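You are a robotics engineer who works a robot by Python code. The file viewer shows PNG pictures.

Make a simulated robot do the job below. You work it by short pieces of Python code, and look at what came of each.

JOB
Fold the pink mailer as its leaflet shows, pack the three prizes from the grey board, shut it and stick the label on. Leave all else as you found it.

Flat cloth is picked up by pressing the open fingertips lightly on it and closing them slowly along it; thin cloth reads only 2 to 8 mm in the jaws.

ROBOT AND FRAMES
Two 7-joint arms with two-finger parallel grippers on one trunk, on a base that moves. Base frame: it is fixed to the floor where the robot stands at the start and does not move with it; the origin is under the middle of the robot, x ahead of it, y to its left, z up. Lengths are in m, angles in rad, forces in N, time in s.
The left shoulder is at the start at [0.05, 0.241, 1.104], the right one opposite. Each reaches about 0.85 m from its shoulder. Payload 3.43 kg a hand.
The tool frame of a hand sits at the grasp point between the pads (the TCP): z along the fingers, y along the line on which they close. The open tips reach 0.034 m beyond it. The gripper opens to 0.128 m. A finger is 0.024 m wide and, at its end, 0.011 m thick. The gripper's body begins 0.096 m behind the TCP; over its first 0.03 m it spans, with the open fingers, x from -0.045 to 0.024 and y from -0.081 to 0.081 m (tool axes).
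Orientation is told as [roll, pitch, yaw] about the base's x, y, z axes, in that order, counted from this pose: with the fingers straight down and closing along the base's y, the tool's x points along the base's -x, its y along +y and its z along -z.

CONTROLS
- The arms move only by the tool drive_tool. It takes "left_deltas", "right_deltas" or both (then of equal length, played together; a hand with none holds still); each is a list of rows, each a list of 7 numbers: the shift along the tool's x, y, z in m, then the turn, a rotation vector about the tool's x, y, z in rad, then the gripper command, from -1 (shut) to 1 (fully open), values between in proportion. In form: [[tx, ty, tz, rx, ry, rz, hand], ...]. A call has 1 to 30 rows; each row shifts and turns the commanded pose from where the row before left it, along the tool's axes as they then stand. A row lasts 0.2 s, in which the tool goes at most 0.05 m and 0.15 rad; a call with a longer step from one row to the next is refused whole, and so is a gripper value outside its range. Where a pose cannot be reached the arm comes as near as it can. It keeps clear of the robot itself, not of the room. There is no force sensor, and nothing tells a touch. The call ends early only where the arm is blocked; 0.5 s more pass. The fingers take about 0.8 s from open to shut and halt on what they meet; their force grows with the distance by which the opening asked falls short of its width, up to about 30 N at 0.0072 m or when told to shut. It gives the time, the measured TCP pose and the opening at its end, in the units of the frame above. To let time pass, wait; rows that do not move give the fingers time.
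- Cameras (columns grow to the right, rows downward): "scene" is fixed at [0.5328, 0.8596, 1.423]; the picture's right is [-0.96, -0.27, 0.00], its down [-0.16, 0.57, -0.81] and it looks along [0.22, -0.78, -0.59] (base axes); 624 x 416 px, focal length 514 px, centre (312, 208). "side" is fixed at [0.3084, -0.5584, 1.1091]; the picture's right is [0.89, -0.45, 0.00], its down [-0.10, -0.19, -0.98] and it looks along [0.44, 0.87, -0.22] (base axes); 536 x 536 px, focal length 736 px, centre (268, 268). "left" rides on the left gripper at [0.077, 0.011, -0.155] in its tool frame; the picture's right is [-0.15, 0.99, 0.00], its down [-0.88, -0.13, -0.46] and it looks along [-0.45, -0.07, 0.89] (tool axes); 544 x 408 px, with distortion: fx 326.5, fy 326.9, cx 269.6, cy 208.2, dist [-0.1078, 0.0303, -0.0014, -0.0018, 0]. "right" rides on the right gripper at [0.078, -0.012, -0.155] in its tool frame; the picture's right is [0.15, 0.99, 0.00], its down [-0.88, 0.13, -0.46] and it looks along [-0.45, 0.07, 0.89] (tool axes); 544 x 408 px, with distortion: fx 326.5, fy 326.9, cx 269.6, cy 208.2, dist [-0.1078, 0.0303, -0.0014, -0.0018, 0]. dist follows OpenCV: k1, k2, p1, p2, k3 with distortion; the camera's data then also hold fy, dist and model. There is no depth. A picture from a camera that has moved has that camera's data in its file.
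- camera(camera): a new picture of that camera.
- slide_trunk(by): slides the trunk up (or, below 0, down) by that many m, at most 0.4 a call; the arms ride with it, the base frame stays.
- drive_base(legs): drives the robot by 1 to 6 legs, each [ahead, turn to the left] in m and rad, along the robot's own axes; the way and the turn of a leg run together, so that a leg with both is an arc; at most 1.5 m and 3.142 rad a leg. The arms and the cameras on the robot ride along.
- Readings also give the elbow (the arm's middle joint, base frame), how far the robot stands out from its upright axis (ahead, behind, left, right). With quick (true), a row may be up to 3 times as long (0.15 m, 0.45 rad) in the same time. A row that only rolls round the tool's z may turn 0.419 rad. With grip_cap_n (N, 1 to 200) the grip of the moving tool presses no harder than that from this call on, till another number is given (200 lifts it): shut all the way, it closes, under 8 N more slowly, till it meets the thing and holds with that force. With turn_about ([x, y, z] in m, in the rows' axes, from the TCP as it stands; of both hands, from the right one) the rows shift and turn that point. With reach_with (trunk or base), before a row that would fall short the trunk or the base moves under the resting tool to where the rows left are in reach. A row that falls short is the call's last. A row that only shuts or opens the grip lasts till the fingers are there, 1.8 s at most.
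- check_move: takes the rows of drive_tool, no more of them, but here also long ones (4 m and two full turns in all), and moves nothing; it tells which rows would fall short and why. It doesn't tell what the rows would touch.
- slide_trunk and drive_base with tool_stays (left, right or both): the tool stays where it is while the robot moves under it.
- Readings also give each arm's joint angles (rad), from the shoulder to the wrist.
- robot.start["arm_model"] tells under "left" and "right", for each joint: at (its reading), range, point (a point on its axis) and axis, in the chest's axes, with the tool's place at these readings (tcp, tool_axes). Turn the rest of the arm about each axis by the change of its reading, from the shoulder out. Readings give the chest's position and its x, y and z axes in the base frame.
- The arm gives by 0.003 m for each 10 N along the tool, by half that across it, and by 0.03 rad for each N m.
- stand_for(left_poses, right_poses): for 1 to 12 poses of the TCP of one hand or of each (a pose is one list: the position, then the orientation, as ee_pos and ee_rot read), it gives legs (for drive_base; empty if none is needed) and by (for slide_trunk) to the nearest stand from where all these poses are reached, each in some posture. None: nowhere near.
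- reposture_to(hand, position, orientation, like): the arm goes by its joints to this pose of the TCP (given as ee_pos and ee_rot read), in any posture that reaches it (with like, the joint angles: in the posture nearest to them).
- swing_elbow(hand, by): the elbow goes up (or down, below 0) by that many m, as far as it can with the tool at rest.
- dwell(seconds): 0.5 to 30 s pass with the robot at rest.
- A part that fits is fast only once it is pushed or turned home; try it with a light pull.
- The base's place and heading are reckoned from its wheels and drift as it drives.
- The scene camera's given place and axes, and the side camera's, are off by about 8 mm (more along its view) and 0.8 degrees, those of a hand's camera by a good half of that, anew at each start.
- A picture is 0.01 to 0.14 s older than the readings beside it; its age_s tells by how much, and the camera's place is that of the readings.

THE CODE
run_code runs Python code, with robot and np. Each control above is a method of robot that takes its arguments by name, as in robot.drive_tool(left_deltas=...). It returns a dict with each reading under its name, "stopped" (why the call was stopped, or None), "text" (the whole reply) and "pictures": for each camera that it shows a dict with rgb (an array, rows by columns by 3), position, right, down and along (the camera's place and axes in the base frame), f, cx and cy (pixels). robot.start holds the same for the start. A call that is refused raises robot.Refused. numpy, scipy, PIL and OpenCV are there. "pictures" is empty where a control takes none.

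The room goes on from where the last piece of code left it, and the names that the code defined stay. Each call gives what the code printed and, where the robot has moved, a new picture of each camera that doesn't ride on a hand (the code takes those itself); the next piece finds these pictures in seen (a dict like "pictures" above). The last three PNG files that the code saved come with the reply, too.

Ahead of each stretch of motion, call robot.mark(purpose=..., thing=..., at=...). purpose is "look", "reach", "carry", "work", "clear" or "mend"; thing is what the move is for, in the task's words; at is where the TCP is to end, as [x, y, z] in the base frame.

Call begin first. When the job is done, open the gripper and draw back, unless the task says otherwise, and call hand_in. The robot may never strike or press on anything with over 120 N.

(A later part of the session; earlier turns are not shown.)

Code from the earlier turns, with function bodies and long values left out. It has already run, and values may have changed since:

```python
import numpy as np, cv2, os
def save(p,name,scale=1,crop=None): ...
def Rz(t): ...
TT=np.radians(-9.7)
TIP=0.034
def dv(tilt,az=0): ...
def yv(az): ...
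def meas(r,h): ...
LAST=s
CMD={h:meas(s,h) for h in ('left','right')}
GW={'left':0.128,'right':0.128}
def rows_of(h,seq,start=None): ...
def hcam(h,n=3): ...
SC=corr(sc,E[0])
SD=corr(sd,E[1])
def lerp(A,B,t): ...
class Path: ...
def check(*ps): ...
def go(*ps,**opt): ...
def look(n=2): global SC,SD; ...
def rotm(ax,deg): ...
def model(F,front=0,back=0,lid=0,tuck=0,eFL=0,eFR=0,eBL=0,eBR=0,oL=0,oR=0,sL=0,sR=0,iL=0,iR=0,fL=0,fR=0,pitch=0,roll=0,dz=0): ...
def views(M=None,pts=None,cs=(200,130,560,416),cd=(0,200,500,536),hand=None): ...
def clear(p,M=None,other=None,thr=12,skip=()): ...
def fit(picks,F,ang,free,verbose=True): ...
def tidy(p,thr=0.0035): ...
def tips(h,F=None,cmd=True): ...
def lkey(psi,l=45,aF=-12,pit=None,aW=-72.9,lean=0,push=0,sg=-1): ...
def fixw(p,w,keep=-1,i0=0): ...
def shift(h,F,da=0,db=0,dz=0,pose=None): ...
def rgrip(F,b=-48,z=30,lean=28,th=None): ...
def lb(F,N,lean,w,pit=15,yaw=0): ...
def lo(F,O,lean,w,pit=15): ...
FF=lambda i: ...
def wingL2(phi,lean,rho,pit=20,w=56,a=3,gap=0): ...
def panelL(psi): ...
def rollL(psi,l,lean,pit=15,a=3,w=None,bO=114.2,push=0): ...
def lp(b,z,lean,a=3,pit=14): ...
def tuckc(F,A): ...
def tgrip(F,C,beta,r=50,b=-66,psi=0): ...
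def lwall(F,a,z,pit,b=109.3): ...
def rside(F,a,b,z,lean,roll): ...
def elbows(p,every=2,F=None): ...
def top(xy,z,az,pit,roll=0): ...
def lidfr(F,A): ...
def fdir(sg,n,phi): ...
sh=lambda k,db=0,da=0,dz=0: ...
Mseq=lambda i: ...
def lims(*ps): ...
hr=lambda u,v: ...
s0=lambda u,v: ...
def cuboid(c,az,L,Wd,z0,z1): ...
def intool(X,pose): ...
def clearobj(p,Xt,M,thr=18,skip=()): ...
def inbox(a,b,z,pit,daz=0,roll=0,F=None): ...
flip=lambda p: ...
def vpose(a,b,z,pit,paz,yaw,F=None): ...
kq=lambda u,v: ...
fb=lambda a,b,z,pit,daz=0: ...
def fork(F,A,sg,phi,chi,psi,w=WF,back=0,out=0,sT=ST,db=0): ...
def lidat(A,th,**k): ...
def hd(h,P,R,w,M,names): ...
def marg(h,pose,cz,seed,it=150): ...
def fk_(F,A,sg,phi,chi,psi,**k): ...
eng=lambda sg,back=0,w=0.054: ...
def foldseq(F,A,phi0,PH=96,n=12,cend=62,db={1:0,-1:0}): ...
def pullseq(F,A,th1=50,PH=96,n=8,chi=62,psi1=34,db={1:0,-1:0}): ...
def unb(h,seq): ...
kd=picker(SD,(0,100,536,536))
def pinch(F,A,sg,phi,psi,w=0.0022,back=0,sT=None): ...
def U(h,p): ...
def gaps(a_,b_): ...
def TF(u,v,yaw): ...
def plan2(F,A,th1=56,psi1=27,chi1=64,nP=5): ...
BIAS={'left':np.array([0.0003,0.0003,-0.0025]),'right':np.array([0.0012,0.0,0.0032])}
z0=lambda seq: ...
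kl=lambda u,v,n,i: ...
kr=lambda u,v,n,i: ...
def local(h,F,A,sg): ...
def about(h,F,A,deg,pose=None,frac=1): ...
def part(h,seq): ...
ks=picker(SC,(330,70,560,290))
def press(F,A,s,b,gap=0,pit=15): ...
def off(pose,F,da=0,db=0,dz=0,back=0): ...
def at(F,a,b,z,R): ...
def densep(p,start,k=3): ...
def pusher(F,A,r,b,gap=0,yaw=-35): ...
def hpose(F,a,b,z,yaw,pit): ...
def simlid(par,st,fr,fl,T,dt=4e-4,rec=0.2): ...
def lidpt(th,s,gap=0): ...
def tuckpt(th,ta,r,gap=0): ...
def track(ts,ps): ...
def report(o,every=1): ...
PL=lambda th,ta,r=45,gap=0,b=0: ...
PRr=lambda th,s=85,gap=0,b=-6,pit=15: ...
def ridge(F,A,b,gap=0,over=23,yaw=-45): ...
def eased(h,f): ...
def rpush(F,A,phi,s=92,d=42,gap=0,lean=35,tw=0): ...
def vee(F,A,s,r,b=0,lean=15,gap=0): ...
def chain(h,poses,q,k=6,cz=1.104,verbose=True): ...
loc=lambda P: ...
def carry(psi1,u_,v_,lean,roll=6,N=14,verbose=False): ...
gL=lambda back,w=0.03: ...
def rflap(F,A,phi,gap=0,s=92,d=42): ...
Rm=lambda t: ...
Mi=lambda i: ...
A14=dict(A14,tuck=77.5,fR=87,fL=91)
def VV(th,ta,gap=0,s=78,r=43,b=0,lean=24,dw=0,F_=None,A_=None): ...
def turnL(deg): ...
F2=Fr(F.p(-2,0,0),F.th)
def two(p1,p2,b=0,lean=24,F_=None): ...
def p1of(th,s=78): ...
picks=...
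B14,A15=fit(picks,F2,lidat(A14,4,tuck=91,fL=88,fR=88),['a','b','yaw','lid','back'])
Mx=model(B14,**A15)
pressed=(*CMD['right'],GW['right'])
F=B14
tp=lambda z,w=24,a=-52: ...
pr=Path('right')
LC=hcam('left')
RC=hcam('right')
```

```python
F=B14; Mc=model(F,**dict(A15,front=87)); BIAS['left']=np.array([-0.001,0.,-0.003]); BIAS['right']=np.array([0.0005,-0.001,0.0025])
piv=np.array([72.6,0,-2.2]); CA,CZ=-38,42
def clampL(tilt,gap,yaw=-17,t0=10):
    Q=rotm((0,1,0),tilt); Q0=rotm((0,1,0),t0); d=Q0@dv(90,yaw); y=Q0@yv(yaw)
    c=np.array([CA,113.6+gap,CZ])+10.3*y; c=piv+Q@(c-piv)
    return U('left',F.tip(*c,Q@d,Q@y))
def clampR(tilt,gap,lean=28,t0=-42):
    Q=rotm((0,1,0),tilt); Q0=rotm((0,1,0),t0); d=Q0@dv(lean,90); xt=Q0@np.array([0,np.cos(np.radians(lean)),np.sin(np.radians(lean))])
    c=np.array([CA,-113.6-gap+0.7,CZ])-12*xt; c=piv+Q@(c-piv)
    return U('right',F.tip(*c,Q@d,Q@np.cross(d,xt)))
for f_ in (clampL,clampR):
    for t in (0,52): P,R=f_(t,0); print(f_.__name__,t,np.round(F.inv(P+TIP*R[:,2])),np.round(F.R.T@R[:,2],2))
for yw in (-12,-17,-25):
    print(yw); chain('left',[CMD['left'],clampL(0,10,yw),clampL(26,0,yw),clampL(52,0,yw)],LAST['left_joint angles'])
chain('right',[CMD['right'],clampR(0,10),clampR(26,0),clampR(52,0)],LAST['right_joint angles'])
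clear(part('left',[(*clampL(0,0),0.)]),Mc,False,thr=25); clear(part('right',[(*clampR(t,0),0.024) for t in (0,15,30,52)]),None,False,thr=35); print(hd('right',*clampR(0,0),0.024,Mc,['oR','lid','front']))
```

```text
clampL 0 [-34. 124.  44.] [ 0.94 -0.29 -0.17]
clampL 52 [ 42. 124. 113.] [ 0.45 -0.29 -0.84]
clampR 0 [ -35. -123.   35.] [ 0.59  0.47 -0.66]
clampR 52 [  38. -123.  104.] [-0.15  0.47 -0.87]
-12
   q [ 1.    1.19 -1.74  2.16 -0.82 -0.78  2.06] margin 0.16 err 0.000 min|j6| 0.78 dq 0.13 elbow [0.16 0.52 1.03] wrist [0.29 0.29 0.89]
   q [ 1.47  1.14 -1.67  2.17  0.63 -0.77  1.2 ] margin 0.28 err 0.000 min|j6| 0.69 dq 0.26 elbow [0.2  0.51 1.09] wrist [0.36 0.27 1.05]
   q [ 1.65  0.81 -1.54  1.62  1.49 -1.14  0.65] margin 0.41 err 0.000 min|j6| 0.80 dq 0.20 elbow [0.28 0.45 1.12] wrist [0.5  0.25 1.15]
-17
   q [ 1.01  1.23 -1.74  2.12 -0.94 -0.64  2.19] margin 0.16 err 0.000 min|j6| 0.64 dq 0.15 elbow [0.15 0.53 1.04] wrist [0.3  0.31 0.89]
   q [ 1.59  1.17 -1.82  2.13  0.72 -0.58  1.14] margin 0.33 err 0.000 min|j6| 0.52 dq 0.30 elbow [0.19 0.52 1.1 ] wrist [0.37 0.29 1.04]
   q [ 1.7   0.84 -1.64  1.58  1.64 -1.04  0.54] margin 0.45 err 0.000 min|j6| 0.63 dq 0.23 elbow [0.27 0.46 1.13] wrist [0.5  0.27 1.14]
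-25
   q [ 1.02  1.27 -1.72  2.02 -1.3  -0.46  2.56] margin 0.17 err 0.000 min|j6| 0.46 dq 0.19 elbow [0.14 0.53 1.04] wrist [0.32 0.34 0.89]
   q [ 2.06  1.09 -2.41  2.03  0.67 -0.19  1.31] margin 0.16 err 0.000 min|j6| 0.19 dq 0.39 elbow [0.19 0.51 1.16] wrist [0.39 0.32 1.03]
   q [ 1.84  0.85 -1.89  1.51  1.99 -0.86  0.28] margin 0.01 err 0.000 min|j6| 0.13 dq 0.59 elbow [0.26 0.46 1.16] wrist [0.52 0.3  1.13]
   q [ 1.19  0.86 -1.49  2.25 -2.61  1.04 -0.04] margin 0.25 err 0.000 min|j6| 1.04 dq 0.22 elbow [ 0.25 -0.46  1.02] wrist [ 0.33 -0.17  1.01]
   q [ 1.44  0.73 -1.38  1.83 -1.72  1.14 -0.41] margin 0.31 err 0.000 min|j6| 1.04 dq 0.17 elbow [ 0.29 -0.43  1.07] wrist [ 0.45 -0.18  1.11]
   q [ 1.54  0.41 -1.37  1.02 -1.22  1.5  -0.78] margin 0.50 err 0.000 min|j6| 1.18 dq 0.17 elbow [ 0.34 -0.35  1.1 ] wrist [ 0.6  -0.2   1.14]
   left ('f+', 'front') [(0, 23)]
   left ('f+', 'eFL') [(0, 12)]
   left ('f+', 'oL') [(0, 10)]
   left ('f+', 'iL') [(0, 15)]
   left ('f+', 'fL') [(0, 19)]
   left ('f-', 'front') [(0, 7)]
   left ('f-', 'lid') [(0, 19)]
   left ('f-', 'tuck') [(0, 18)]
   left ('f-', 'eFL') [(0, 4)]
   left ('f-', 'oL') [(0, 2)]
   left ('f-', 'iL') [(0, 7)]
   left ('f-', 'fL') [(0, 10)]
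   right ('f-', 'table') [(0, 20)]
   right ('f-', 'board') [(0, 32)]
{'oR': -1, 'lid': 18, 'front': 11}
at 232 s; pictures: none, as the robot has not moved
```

```python
CL=lambda t,g:clampL(t,g,-14,10); CR=lambda t,g:clampR(t,g,31,-37)
cur=CMD['right']; Rm=lambda t:lerp(cur,CR(0,8),t)[1]
pr=Path('right').to(off(cur,F,dz=14),n=1)
pr.thru([at(F,-40,-10,100,Rm(0.08)),at(F,-40,-120,104,Rm(0.55)),at(F,-38,-143,70,Rm(0.85)),CR(0,12)],step=0.035,rot=0.11)
pr.to(CR(0,4),n=1).to(CR(0,0),n=1).to(CR(0,-2.5),n=1)
cur=CMD['left']; Rm=lambda t:lerp(cur,CL(0,8),t)[1]
pl=Path('left').thru([at(F,-88,146,80,Rm(0.4)),at(F,-50,146,50,Rm(0.9)),CL(0,12)],ws=[0,0,0],n=len(pr)-3); tidy(pl)
pl.to(CL(0,4),n=1).to(CL(0,0),n=1).to(CL(0,-2.5),n=1)
clear(pl,Mc,pr,thr=13); clear(pr,Mc,pl,thr=13); lims(pl,pr)
tl=[3,9,16,23,30,37,44,49,52]
l2=part('left',pl.seq+[(*CL(t,-2.8),0.) for t in tl]); r2=part('right',pr.seq+[(*CR(t,-2.8),0.024) for t in tl]); check(l2,r2); elbows(r2,2,F); elbows(l2,2,F); print(min(gaps(l2.seq,r2.seq)))
```

```text
left ('f-', 'front') [(8, 9), (9, 5), (10, 2)]
   left ('f-', 'eFL') [(8, 7), (9, 3), (10, 1)]
   left ('f-', 'oL') [(8, 5), (9, 1), (10, -1)]
   left ('f-', 'iL') [(8, 11), (9, 7), (10, 4)]
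   left ('f+', 'eFL') [(9, 12), (10, 10)]
   left ('f+', 'oL') [(9, 10), (10, 8)]
   left ('f-', 'fL') [(9, 10), (10, 7)]
   right ('f+', 'lid') [(0, 6)]
   right ('f-', 'lid') [(0, 4)]
   right ('f-', 'tuck') [(0, 9)]
   right ('f+', 'eFR') [(7, 12), (8, 4), (9, 0), (10, -1)]
   right ('f+', 'oR') [(7, 11), (8, 3), (9, -1), (10, -1)]
   right ('f-', 'eFR') [(7, 12), (8, 4), (9, 0), (10, -1)]
   right ('f-', 'oR') [(7, 11), (8, 3), (9, -1), (10, -1)]
   right ('f+', 'iR') [(8, 9), (9, 5), (10, 2)]
   right ('f+', 'fR') [(8, 11), (9, 7), (10, 5)]
   right ('f-', 'iR') [(8, 8), (9, 4), (10, 2)]
   right ('f-', 'fR') [(8, 11), (9, 7), (10, 4)]
   right ('f-', 'front') [(9, 12), (10, 10)]
left 11 max step 0.0125 rot 0.0414
right 11 max step 0.0327 rot 0.1029
left 20 rows; model: worst margin 0.14 err 0.0000 end q [ 1.66  0.81 -1.55  1.6   1.54 -1.12  0.61]
right 20 rows; model: worst margin 0.31 err 0.0000 end q [ 1.52  0.36 -1.33  0.87 -1.17  1.56 -0.83]
every row is in reach
0 [-41.  12.  86.] w 24 [ 1.44  0.2  -1.27  1.37 -1.64  1.41 -0.31] elbow [ 0.35 -0.29  1.07] cam 0.28 e 0.000
2 [-40. -49. 101.] w 24 [ 1.46  0.46 -1.29  1.7  -1.7   1.34 -0.26] elbow [ 0.33 -0.36  1.07] cam 0.20 e 0.000
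4 [ -40. -111.   99.] w 24 [ 1.42  0.73 -1.31  1.99 -1.84  1.21 -0.26] elbow [ 0.29 -0.43  1.07] cam 0.13 e 0.000
6 [ -38. -140.   65.] w 24 [ 1.29  0.9  -1.38  2.18 -2.17  1.03 -0.22] elbow [ 0.25 -0.47  1.05] cam 0.12 e 0.000
8 [ -35. -126.   35.] w 24 [ 1.17  0.86 -1.41  2.19 -2.43  0.98 -0.15] elbow [ 0.25 -0.46  1.02] cam 0.14 e 0.000
10 [ -35. -120.   35.] w 24 [ 1.16  0.84 -1.4   2.18 -2.44  1.   -0.15] elbow [ 0.25 -0.46  1.01] cam 0.15 e 0.000
12 [ -27. -119.   51.] w 24 [ 1.26  0.81 -1.36  2.07 -2.11  1.02 -0.26] elbow [ 0.27 -0.45  1.04] cam 0.14 e 0.000
14 [ -11. -119.   73.] w 24 [ 1.38  0.74 -1.32  1.81 -1.68  1.13 -0.46] elbow [ 0.29 -0.43  1.06] cam 0.14 e 0.000
16 [  10. -119.   91.] w 24 [ 1.44  0.6  -1.3   1.44 -1.39  1.31 -0.63] elbow [ 0.31 -0.4   1.07] cam 0.16 e 0.000
18 [  31. -119.  102.] w 24 [ 1.5   0.42 -1.32  1.01 -1.21  1.51 -0.78] elbow [ 0.34 -0.35  1.09] cam 0.21 e 0.000
19 [  37. -119.  104.] w 24 [ 1.52  0.36 -1.33  0.87 -1.17  1.56 -0.83] elbow [ 0.34 -0.33  1.09] cam 0.23 e 0.000
0 [-96. 133.  93.] w 19 [ 1.12  1.18 -2.06  2.37 -0.99 -1.26  2.02] elbow [0.16 0.52 1.03] cam 1.09 e 0.000
2 [-84. 144.  78.] w 0 [ 1.05  1.26 -1.92  2.33 -0.98 -1.05  2.07] elbow [0.14 0.53 1.04] cam 1.10 e 0.000
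4 [-66. 146.  62.] w 0 [ 1.    1.28 -1.81  2.25 -0.94 -0.87  2.1 ] elbow [0.14 0.53 1.04] cam 1.11 e 0.000
6 [-45. 142.  48.] w 0 [ 0.96  1.25 -1.71  2.17 -0.89 -0.73  2.11] elbow [0.14 0.53 1.03] cam 1.10 e 0.000
8 [-35. 128.  45.] w 0 [ 0.92  1.2  -1.64  2.15 -0.82 -0.71  2.04] elbow [0.15 0.52 1.02] cam 1.10 e 0.000
10 [-35. 121.  45.] w 0 [ 0.87  1.18 -1.58  2.16 -0.8  -0.71  2.  ] elbow [0.15 0.52 1.01] cam 1.09 e 0.000
12 [-26. 121.  61.] w 0 [ 1.04  1.22 -1.56  2.23 -0.28 -0.65  1.68] elbow [0.16 0.53 1.04] cam 1.10 e 0.000
14 [ -9. 121.  83.] w 0 [ 1.38  1.17 -1.62  2.18  0.53 -0.7   1.22] elbow [0.18 0.52 1.07] cam 1.09 e 0.000
16 [ 14. 121. 101.] w 0 [ 1.6   1.03 -1.63  1.97  1.15 -0.85  0.87] elbow [0.22 0.5  1.1 ] cam 1.06 e 0.000
18 [ 36. 121. 111.] w 0 [ 1.66  0.86 -1.57  1.68  1.49 -1.06  0.65] elbow [0.26 0.46 1.12] cam 1.02 e 0.000
19 [ 41. 121. 113.] w 0 [ 1.66  0.81 -1.55  1.6   1.54 -1.12  0.61] elbow [0.27 0.45 1.12] cam 1.01 e 0.000
98
at 232 s; pictures: scene, side
```

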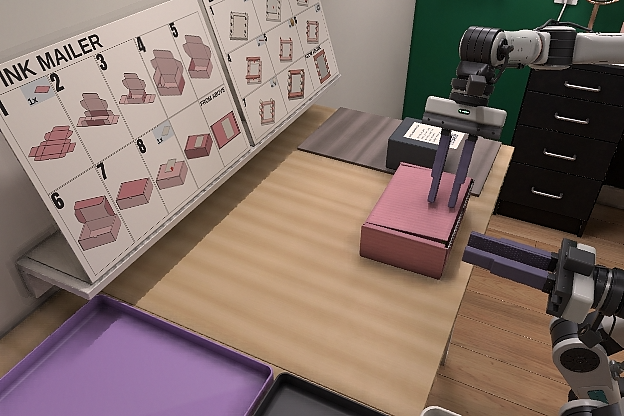

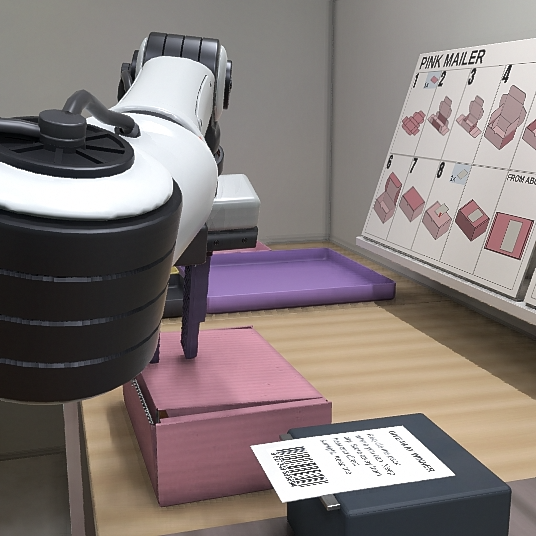

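```python
robot.mark(purpose='mend',thing='pink mailer: take it by its side walls to shift the prizes off the tuck',at=[float(x) for x in pr.seq[-1][0]])
r=go(pl,pr)
look(); LC=hcam('left');RC=hcam('right')
views(Mc,cs=(330,70,560,290),cd=(0,100,536,536),hand=[LC,RC])
for h in ('left','right'): print(h,np.round(F.R.T@(meas(LAST,h)[0]-CMD[h][0])*1000,1),tips(h,F,False))
```

```text
left t 234.0 err mm [ 1.9  3.9 -3.3] rot [ 0.012 -0.005  0.009] open 0.0 q [ 1.3   1.13 -2.1   2.14 -0.85 -0.87  2.18]
right t 234.0 err mm [ 2.1 -2.9  0.3] rot [-0.007 -0.014 -0.008] open 0.024 q [ 1.06  0.83 -1.31  2.19 -2.47  1.04 -0.19]
chest [0.0003, -0.0008, 1.1038]
left [ 1.3  4.1 -3.3] (array([-34.3, 120.8,  41.4]), array([-32. , 130.6,  41.1]))
right [ 2.5 -2.6  0.3] (array([ -45.4, -122.6,   24.6]), array([ -18.5, -122.7,   45.4]))
at 234 s; pictures: scene, side, a.png, b.png, c.png
```

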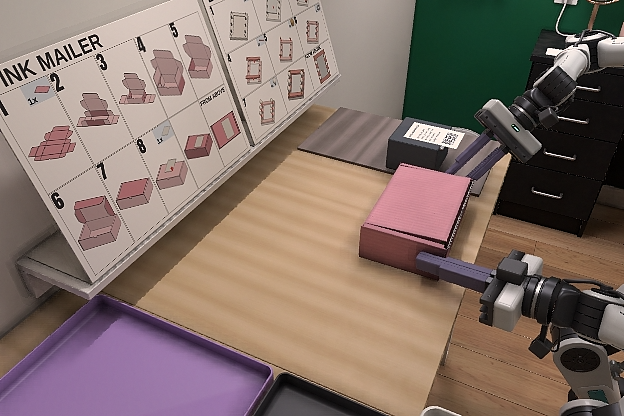

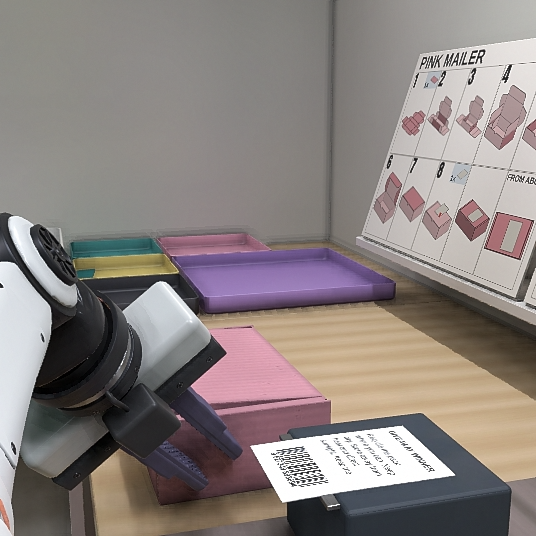

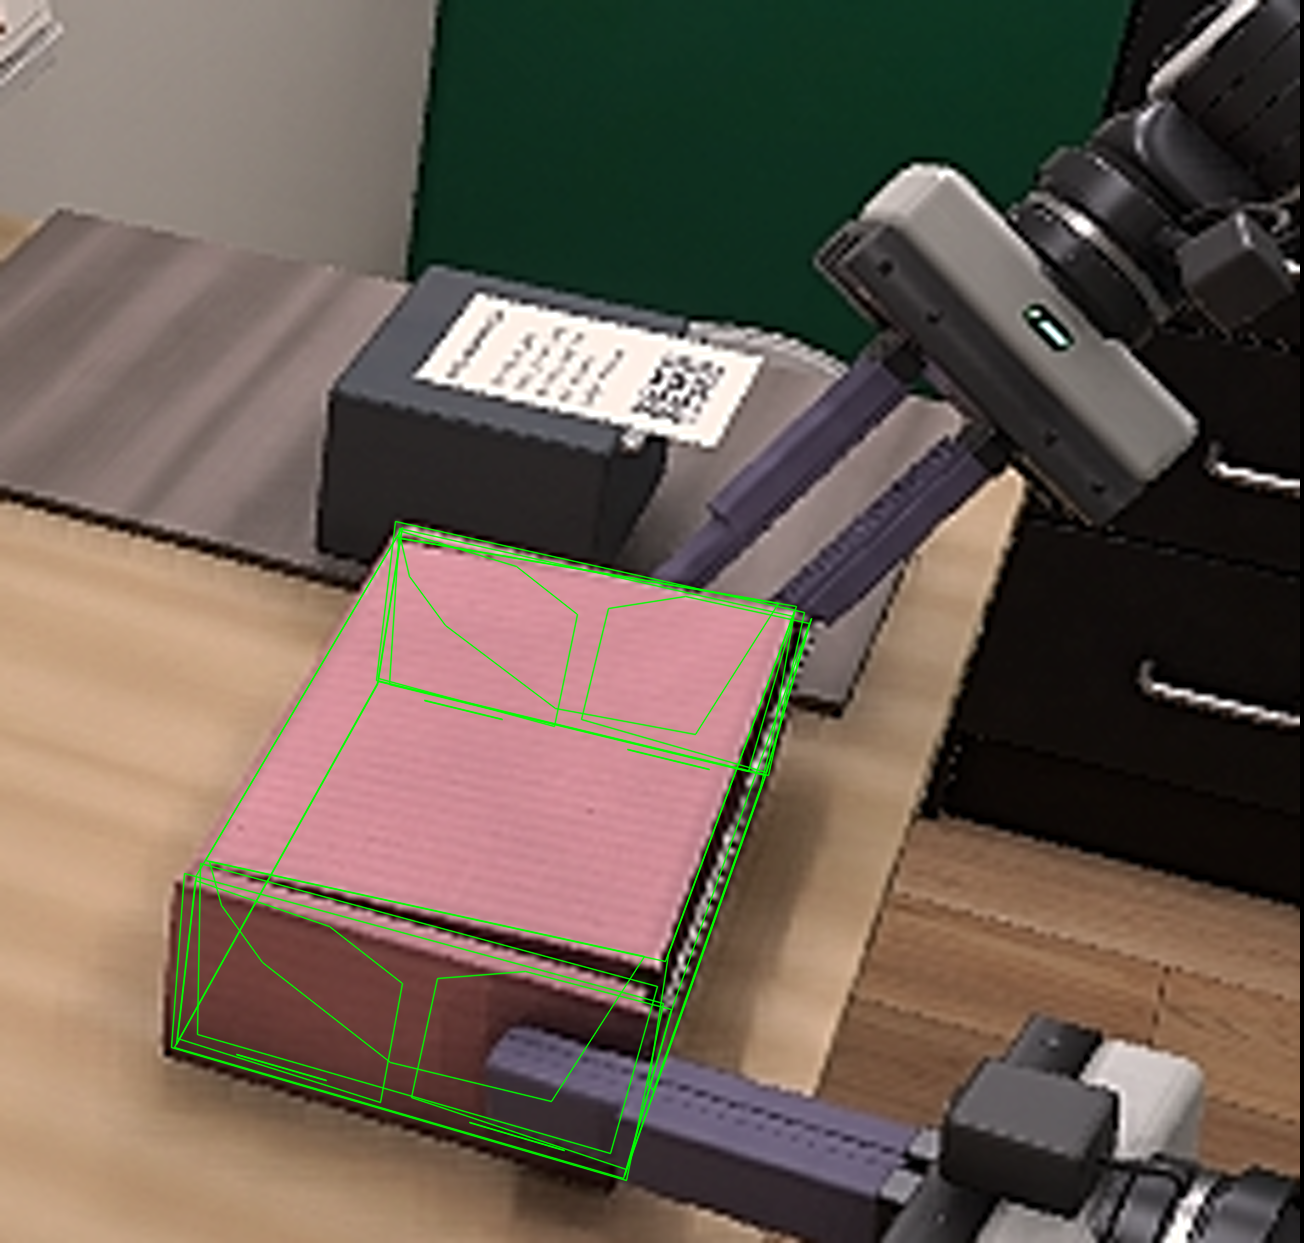

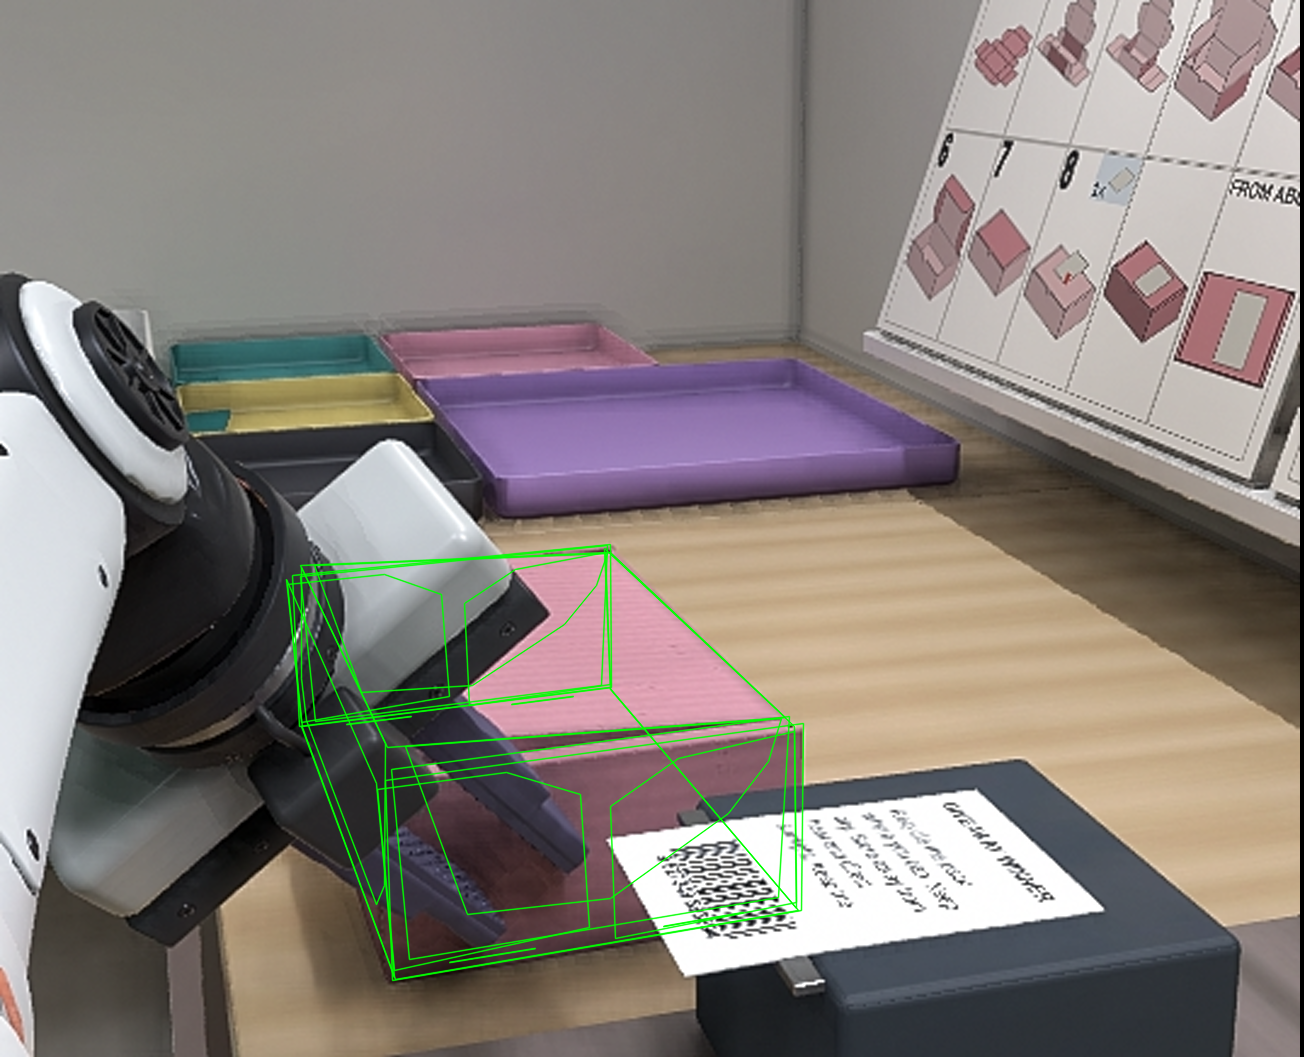

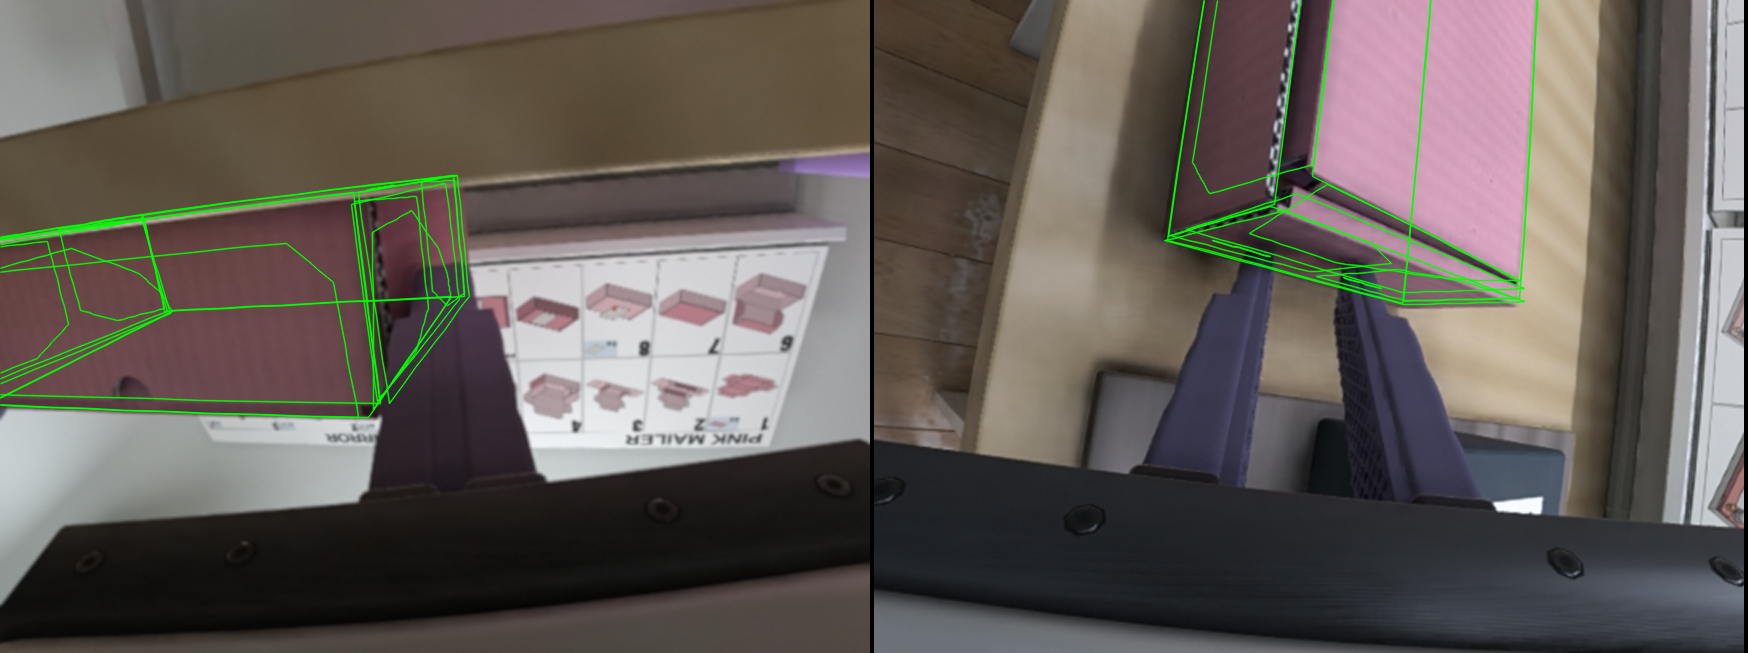

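```python
tl=[3,9,16,23,30,37,43,48,51]
up=lambda p,t:off(p,F,dz=min(1,t/10)*0.8)
pl=part('left',[(*up(CL(t,-3),t),0.) for t in tl]); pr=part('right',[(*up(CR(t,-3),t),0.024) for t in tl]); lims(pl,pr)
robot.mark(purpose='mend',thing='pink mailer: tip it back so the prizes slide clear of the tuck',at=[float(x) for x in pr.seq[-1][0]])
r=go(pl,pr)
look(); LC=hcam('left');RC=hcam('right')
views(None,cs=(330,70,560,290),cd=(0,100,536,536),hand=[LC,RC])
for h in ('left','right'): print(h,np.round(F.R.T@(meas(LAST,h)[0]-CMD[h][0])*1000,1))
```

```text
left 9 max step 0.0183 rot 0.1222
right 9 max step 0.0171 rot 0.1222
left t 236.2 err mm [ 1.4  3.5 -4.3] rot [0.016 0.002 0.006] open 0.0 q [ 2.03  0.76 -2.11  1.64  1.77 -0.82  0.61]
right t 236.2 err mm [ 1.3 -5.   1.5] rot [-0.004 -0.012 -0.009] open 0.024 q [ 1.44  0.38 -1.15  0.96 -1.33  1.6  -0.78]
chest [-0.0005, 0.0007, 1.1014]
left [ 0.9  3.6 -4.3]
right [ 1.9 -4.7  1.5]
at 236 s; pictures: scene, side, a.png, b.png, c.png
```

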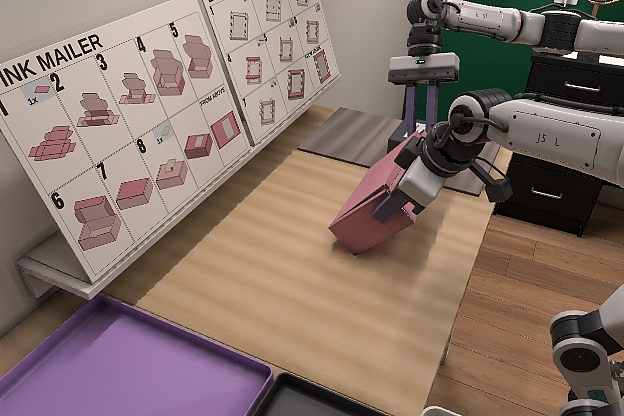

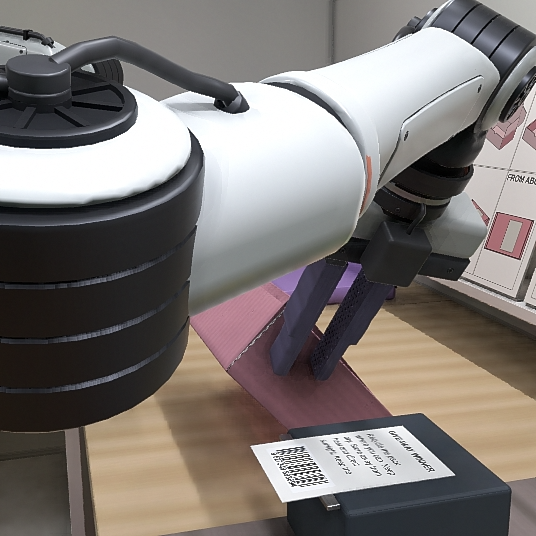

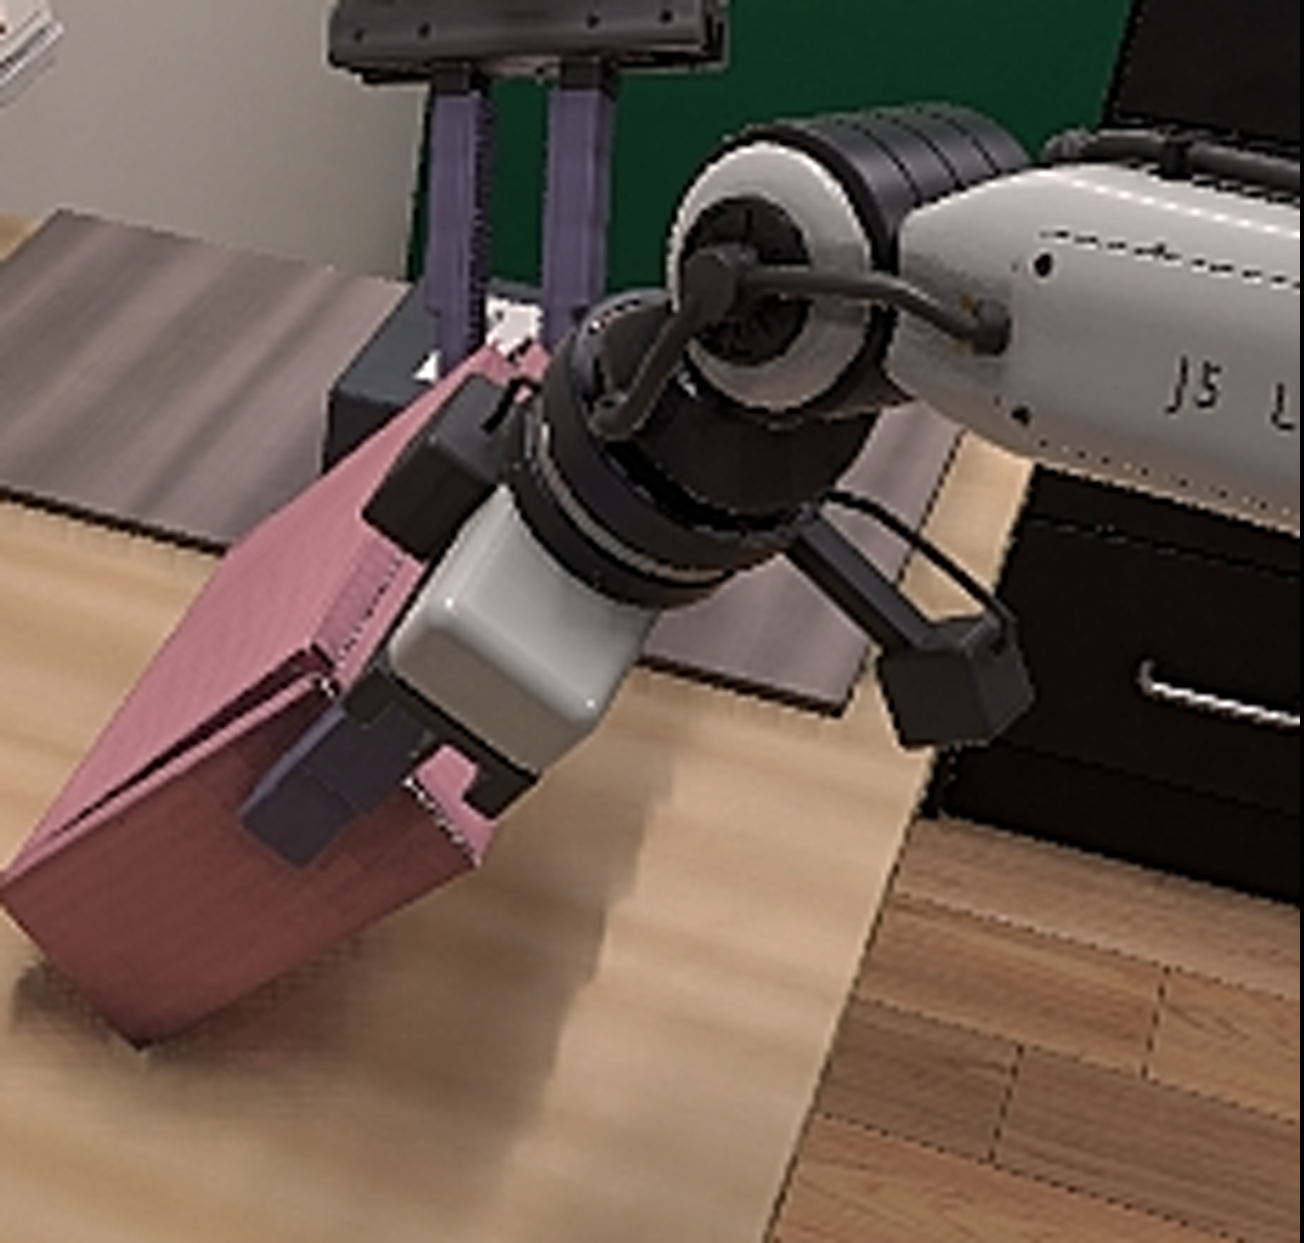

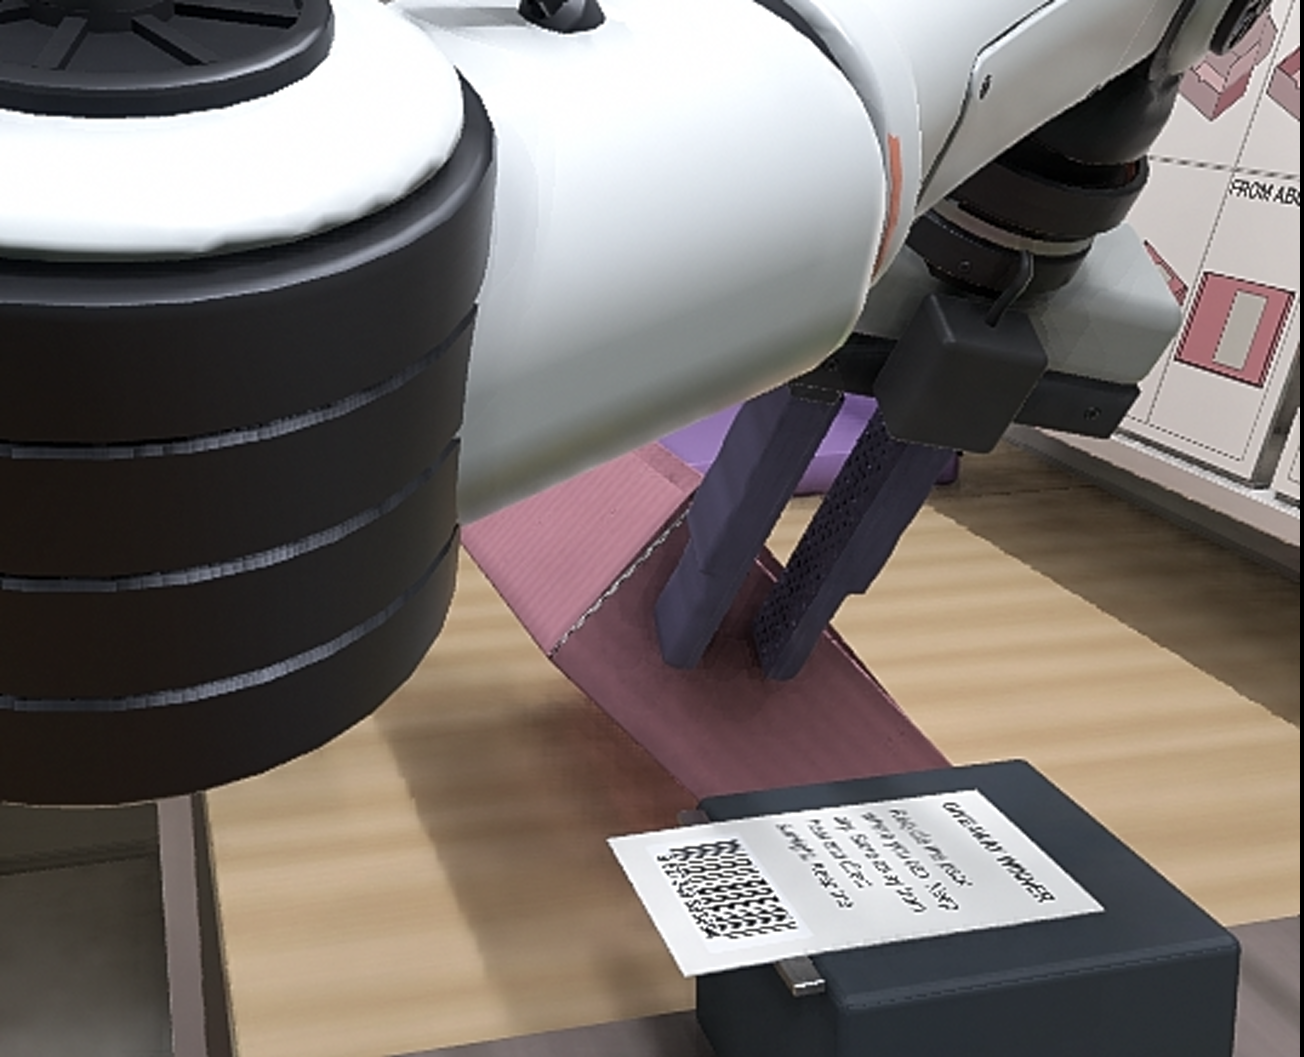

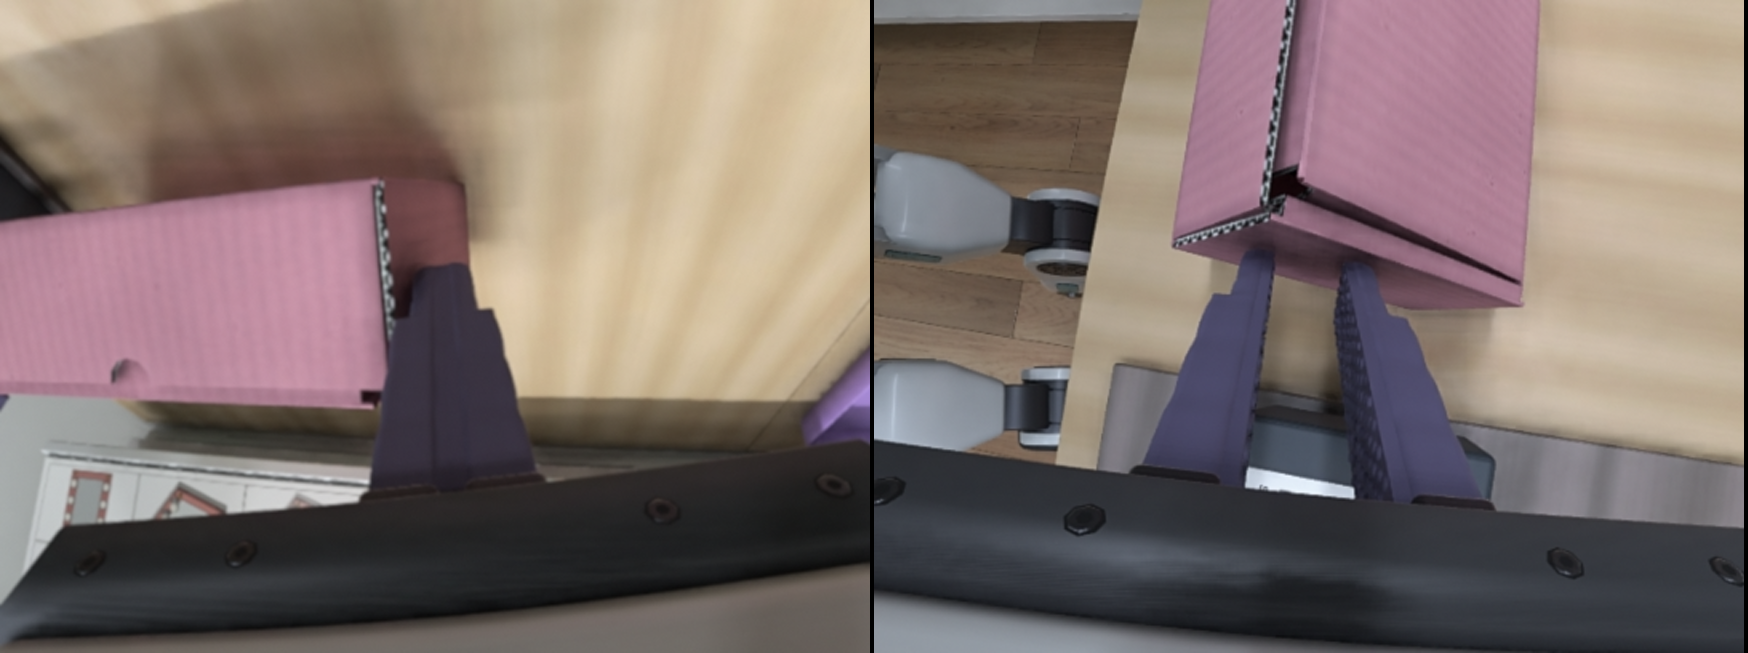

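```python
tl=[48,42,35,28,21,14,8,3,0]
pl=part('left',[(*up(CL(t,-3),t),0.) for t in tl]); pr=part('right',[(*up(CR(t,-3),t),0.024) for t in tl])
pl.to(CL(0,3),n=1).to(CL(0,13),n=1); pr.to(CR(0,3),n=1).to(CR(0,13),n=1)
def lpress(F,a,b,z,pit=50,yaw=-24):
    "left hand shut and pitched down, its lower tip edge at a, b, z"
    d=dv(90-pit,yaw); y=yv(yaw); xt=np.cross(y,d); return U('left',F.tip(*(np.array([a,b,z])-12*xt),d,y))
hv=lpress(F,-50,25,88); Rm=lambda t:lerp(CL(0,13),hv,t)[1]
n0=len(pl); pl.thru([at(F,-36,142,95,Rm(0.4)),at(F,-42,90,106,Rm(0.8)),hv],step=0.035,rot=0.1)
clear(part('left',pl.seq[n0:]),Mc,False,thr=14); lims(pl,pr); elbows(pl,2,F); pr.until(len(pl)); print(gaps(pl.seq,pr.seq)[-4:])
t=robot.check_move(left_deltas=rows_of('left',pl.seq),right_deltas=rows_of('right',pr.seq))['text']; print(t)
if 'every row' in t:
    robot.mark(purpose='mend',thing='pink mailer: set it flat again',at=[float(x) for x in pl.seq[-1][0]])
    r=go(pl,pr)
    look(); LC=hcam('left');RC=hcam('right')
    views(Mc,cs=(330,70,560,290),cd=(0,100,536,536),hand=[LC,RC]); print(tips('left',F,False))
```

```text
left 19 max step 0.0334 rot 0.1222
right 11 max step 0.0170 rot 0.1222
0 [ 34. 121. 111.] w 0 [ 2.    0.82 -2.05  1.72  1.66 -0.8   0.68] elbow [0.26 0.46 1.19] cam 1.02 e 0.000
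2 [ 10. 121.  99.] w 0 [ 1.89  1.02 -2.01  2.02  1.09 -0.68  1.04] elbow [0.22 0.5  1.15] cam 1.06 e 0.000
4 [-12. 121.  81.] w 0 [ 1.56  1.17 -1.86  2.21  0.36 -0.65  1.41] elbow [0.19 0.52 1.09] cam 1.09 e 0.000
6 [-27. 121.  60.] w 0 [ 1.13  1.21 -1.69  2.23 -0.37 -0.67  1.78] elbow [0.16 0.53 1.04] cam 1.10 e 0.000
8 [-35. 121.  45.] w 0 [ 0.88  1.18 -1.59  2.16 -0.8  -0.72  2.  ] elbow [0.15 0.52 1.01] cam 1.10 e 0.000
10 [-35. 137.  45.] w 0 [ 0.82  1.22 -1.53  2.15 -0.84 -0.67  2.04] elbow [0.14 0.53 1.02] cam 1.10 e 0.000
12 [-36. 139.  77.] w 0 [ 1.1   1.32 -1.56  2.26 -0.14 -0.54  1.52] elbow [0.13 0.54 1.06] cam 1.11 e 0.000
14 [-38. 125.  98.] w 0 [ 1.39  1.29 -1.62  2.28  0.56 -0.64  1.01] elbow [0.15 0.53 1.08] cam 1.10 e 0.000
16 [-41.  86. 104.] w 0 [ 1.53  1.12 -1.58  2.24  0.93 -0.88  0.83] elbow [0.2  0.51 1.09] cam 1.08 e 0.000
18 [-41.  21.  99.] w 0 [ 1.57  0.85 -1.55  2.14  1.07 -1.09  0.86] elbow [0.27 0.46 1.1 ] cam 1.02 e 0.000
[201, 178, 145, 113]
every row is in reach
left t 240.4 err mm [ 0.8 -0.6 -7.1] rot [ 0.012 -0.005  0.008] open 0.0 q [ 2.04  0.75 -2.1   2.14  1.1  -0.79  1.09]
right t 240.4 err mm [-0.1 -0.9  4.1] rot [-0.001 -0.015 -0.006] open 0.024 q [ 1.1   0.89 -1.34  2.22 -2.45  1.   -0.18]
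chest [0.0001, 0.0002, 1.1014]
(array([-41.5,  16.8,  91.5]), array([-37.6,  26. ,  91.7]))
at 240 s; pictures: scene, side, a.png, b.png, c.png
```

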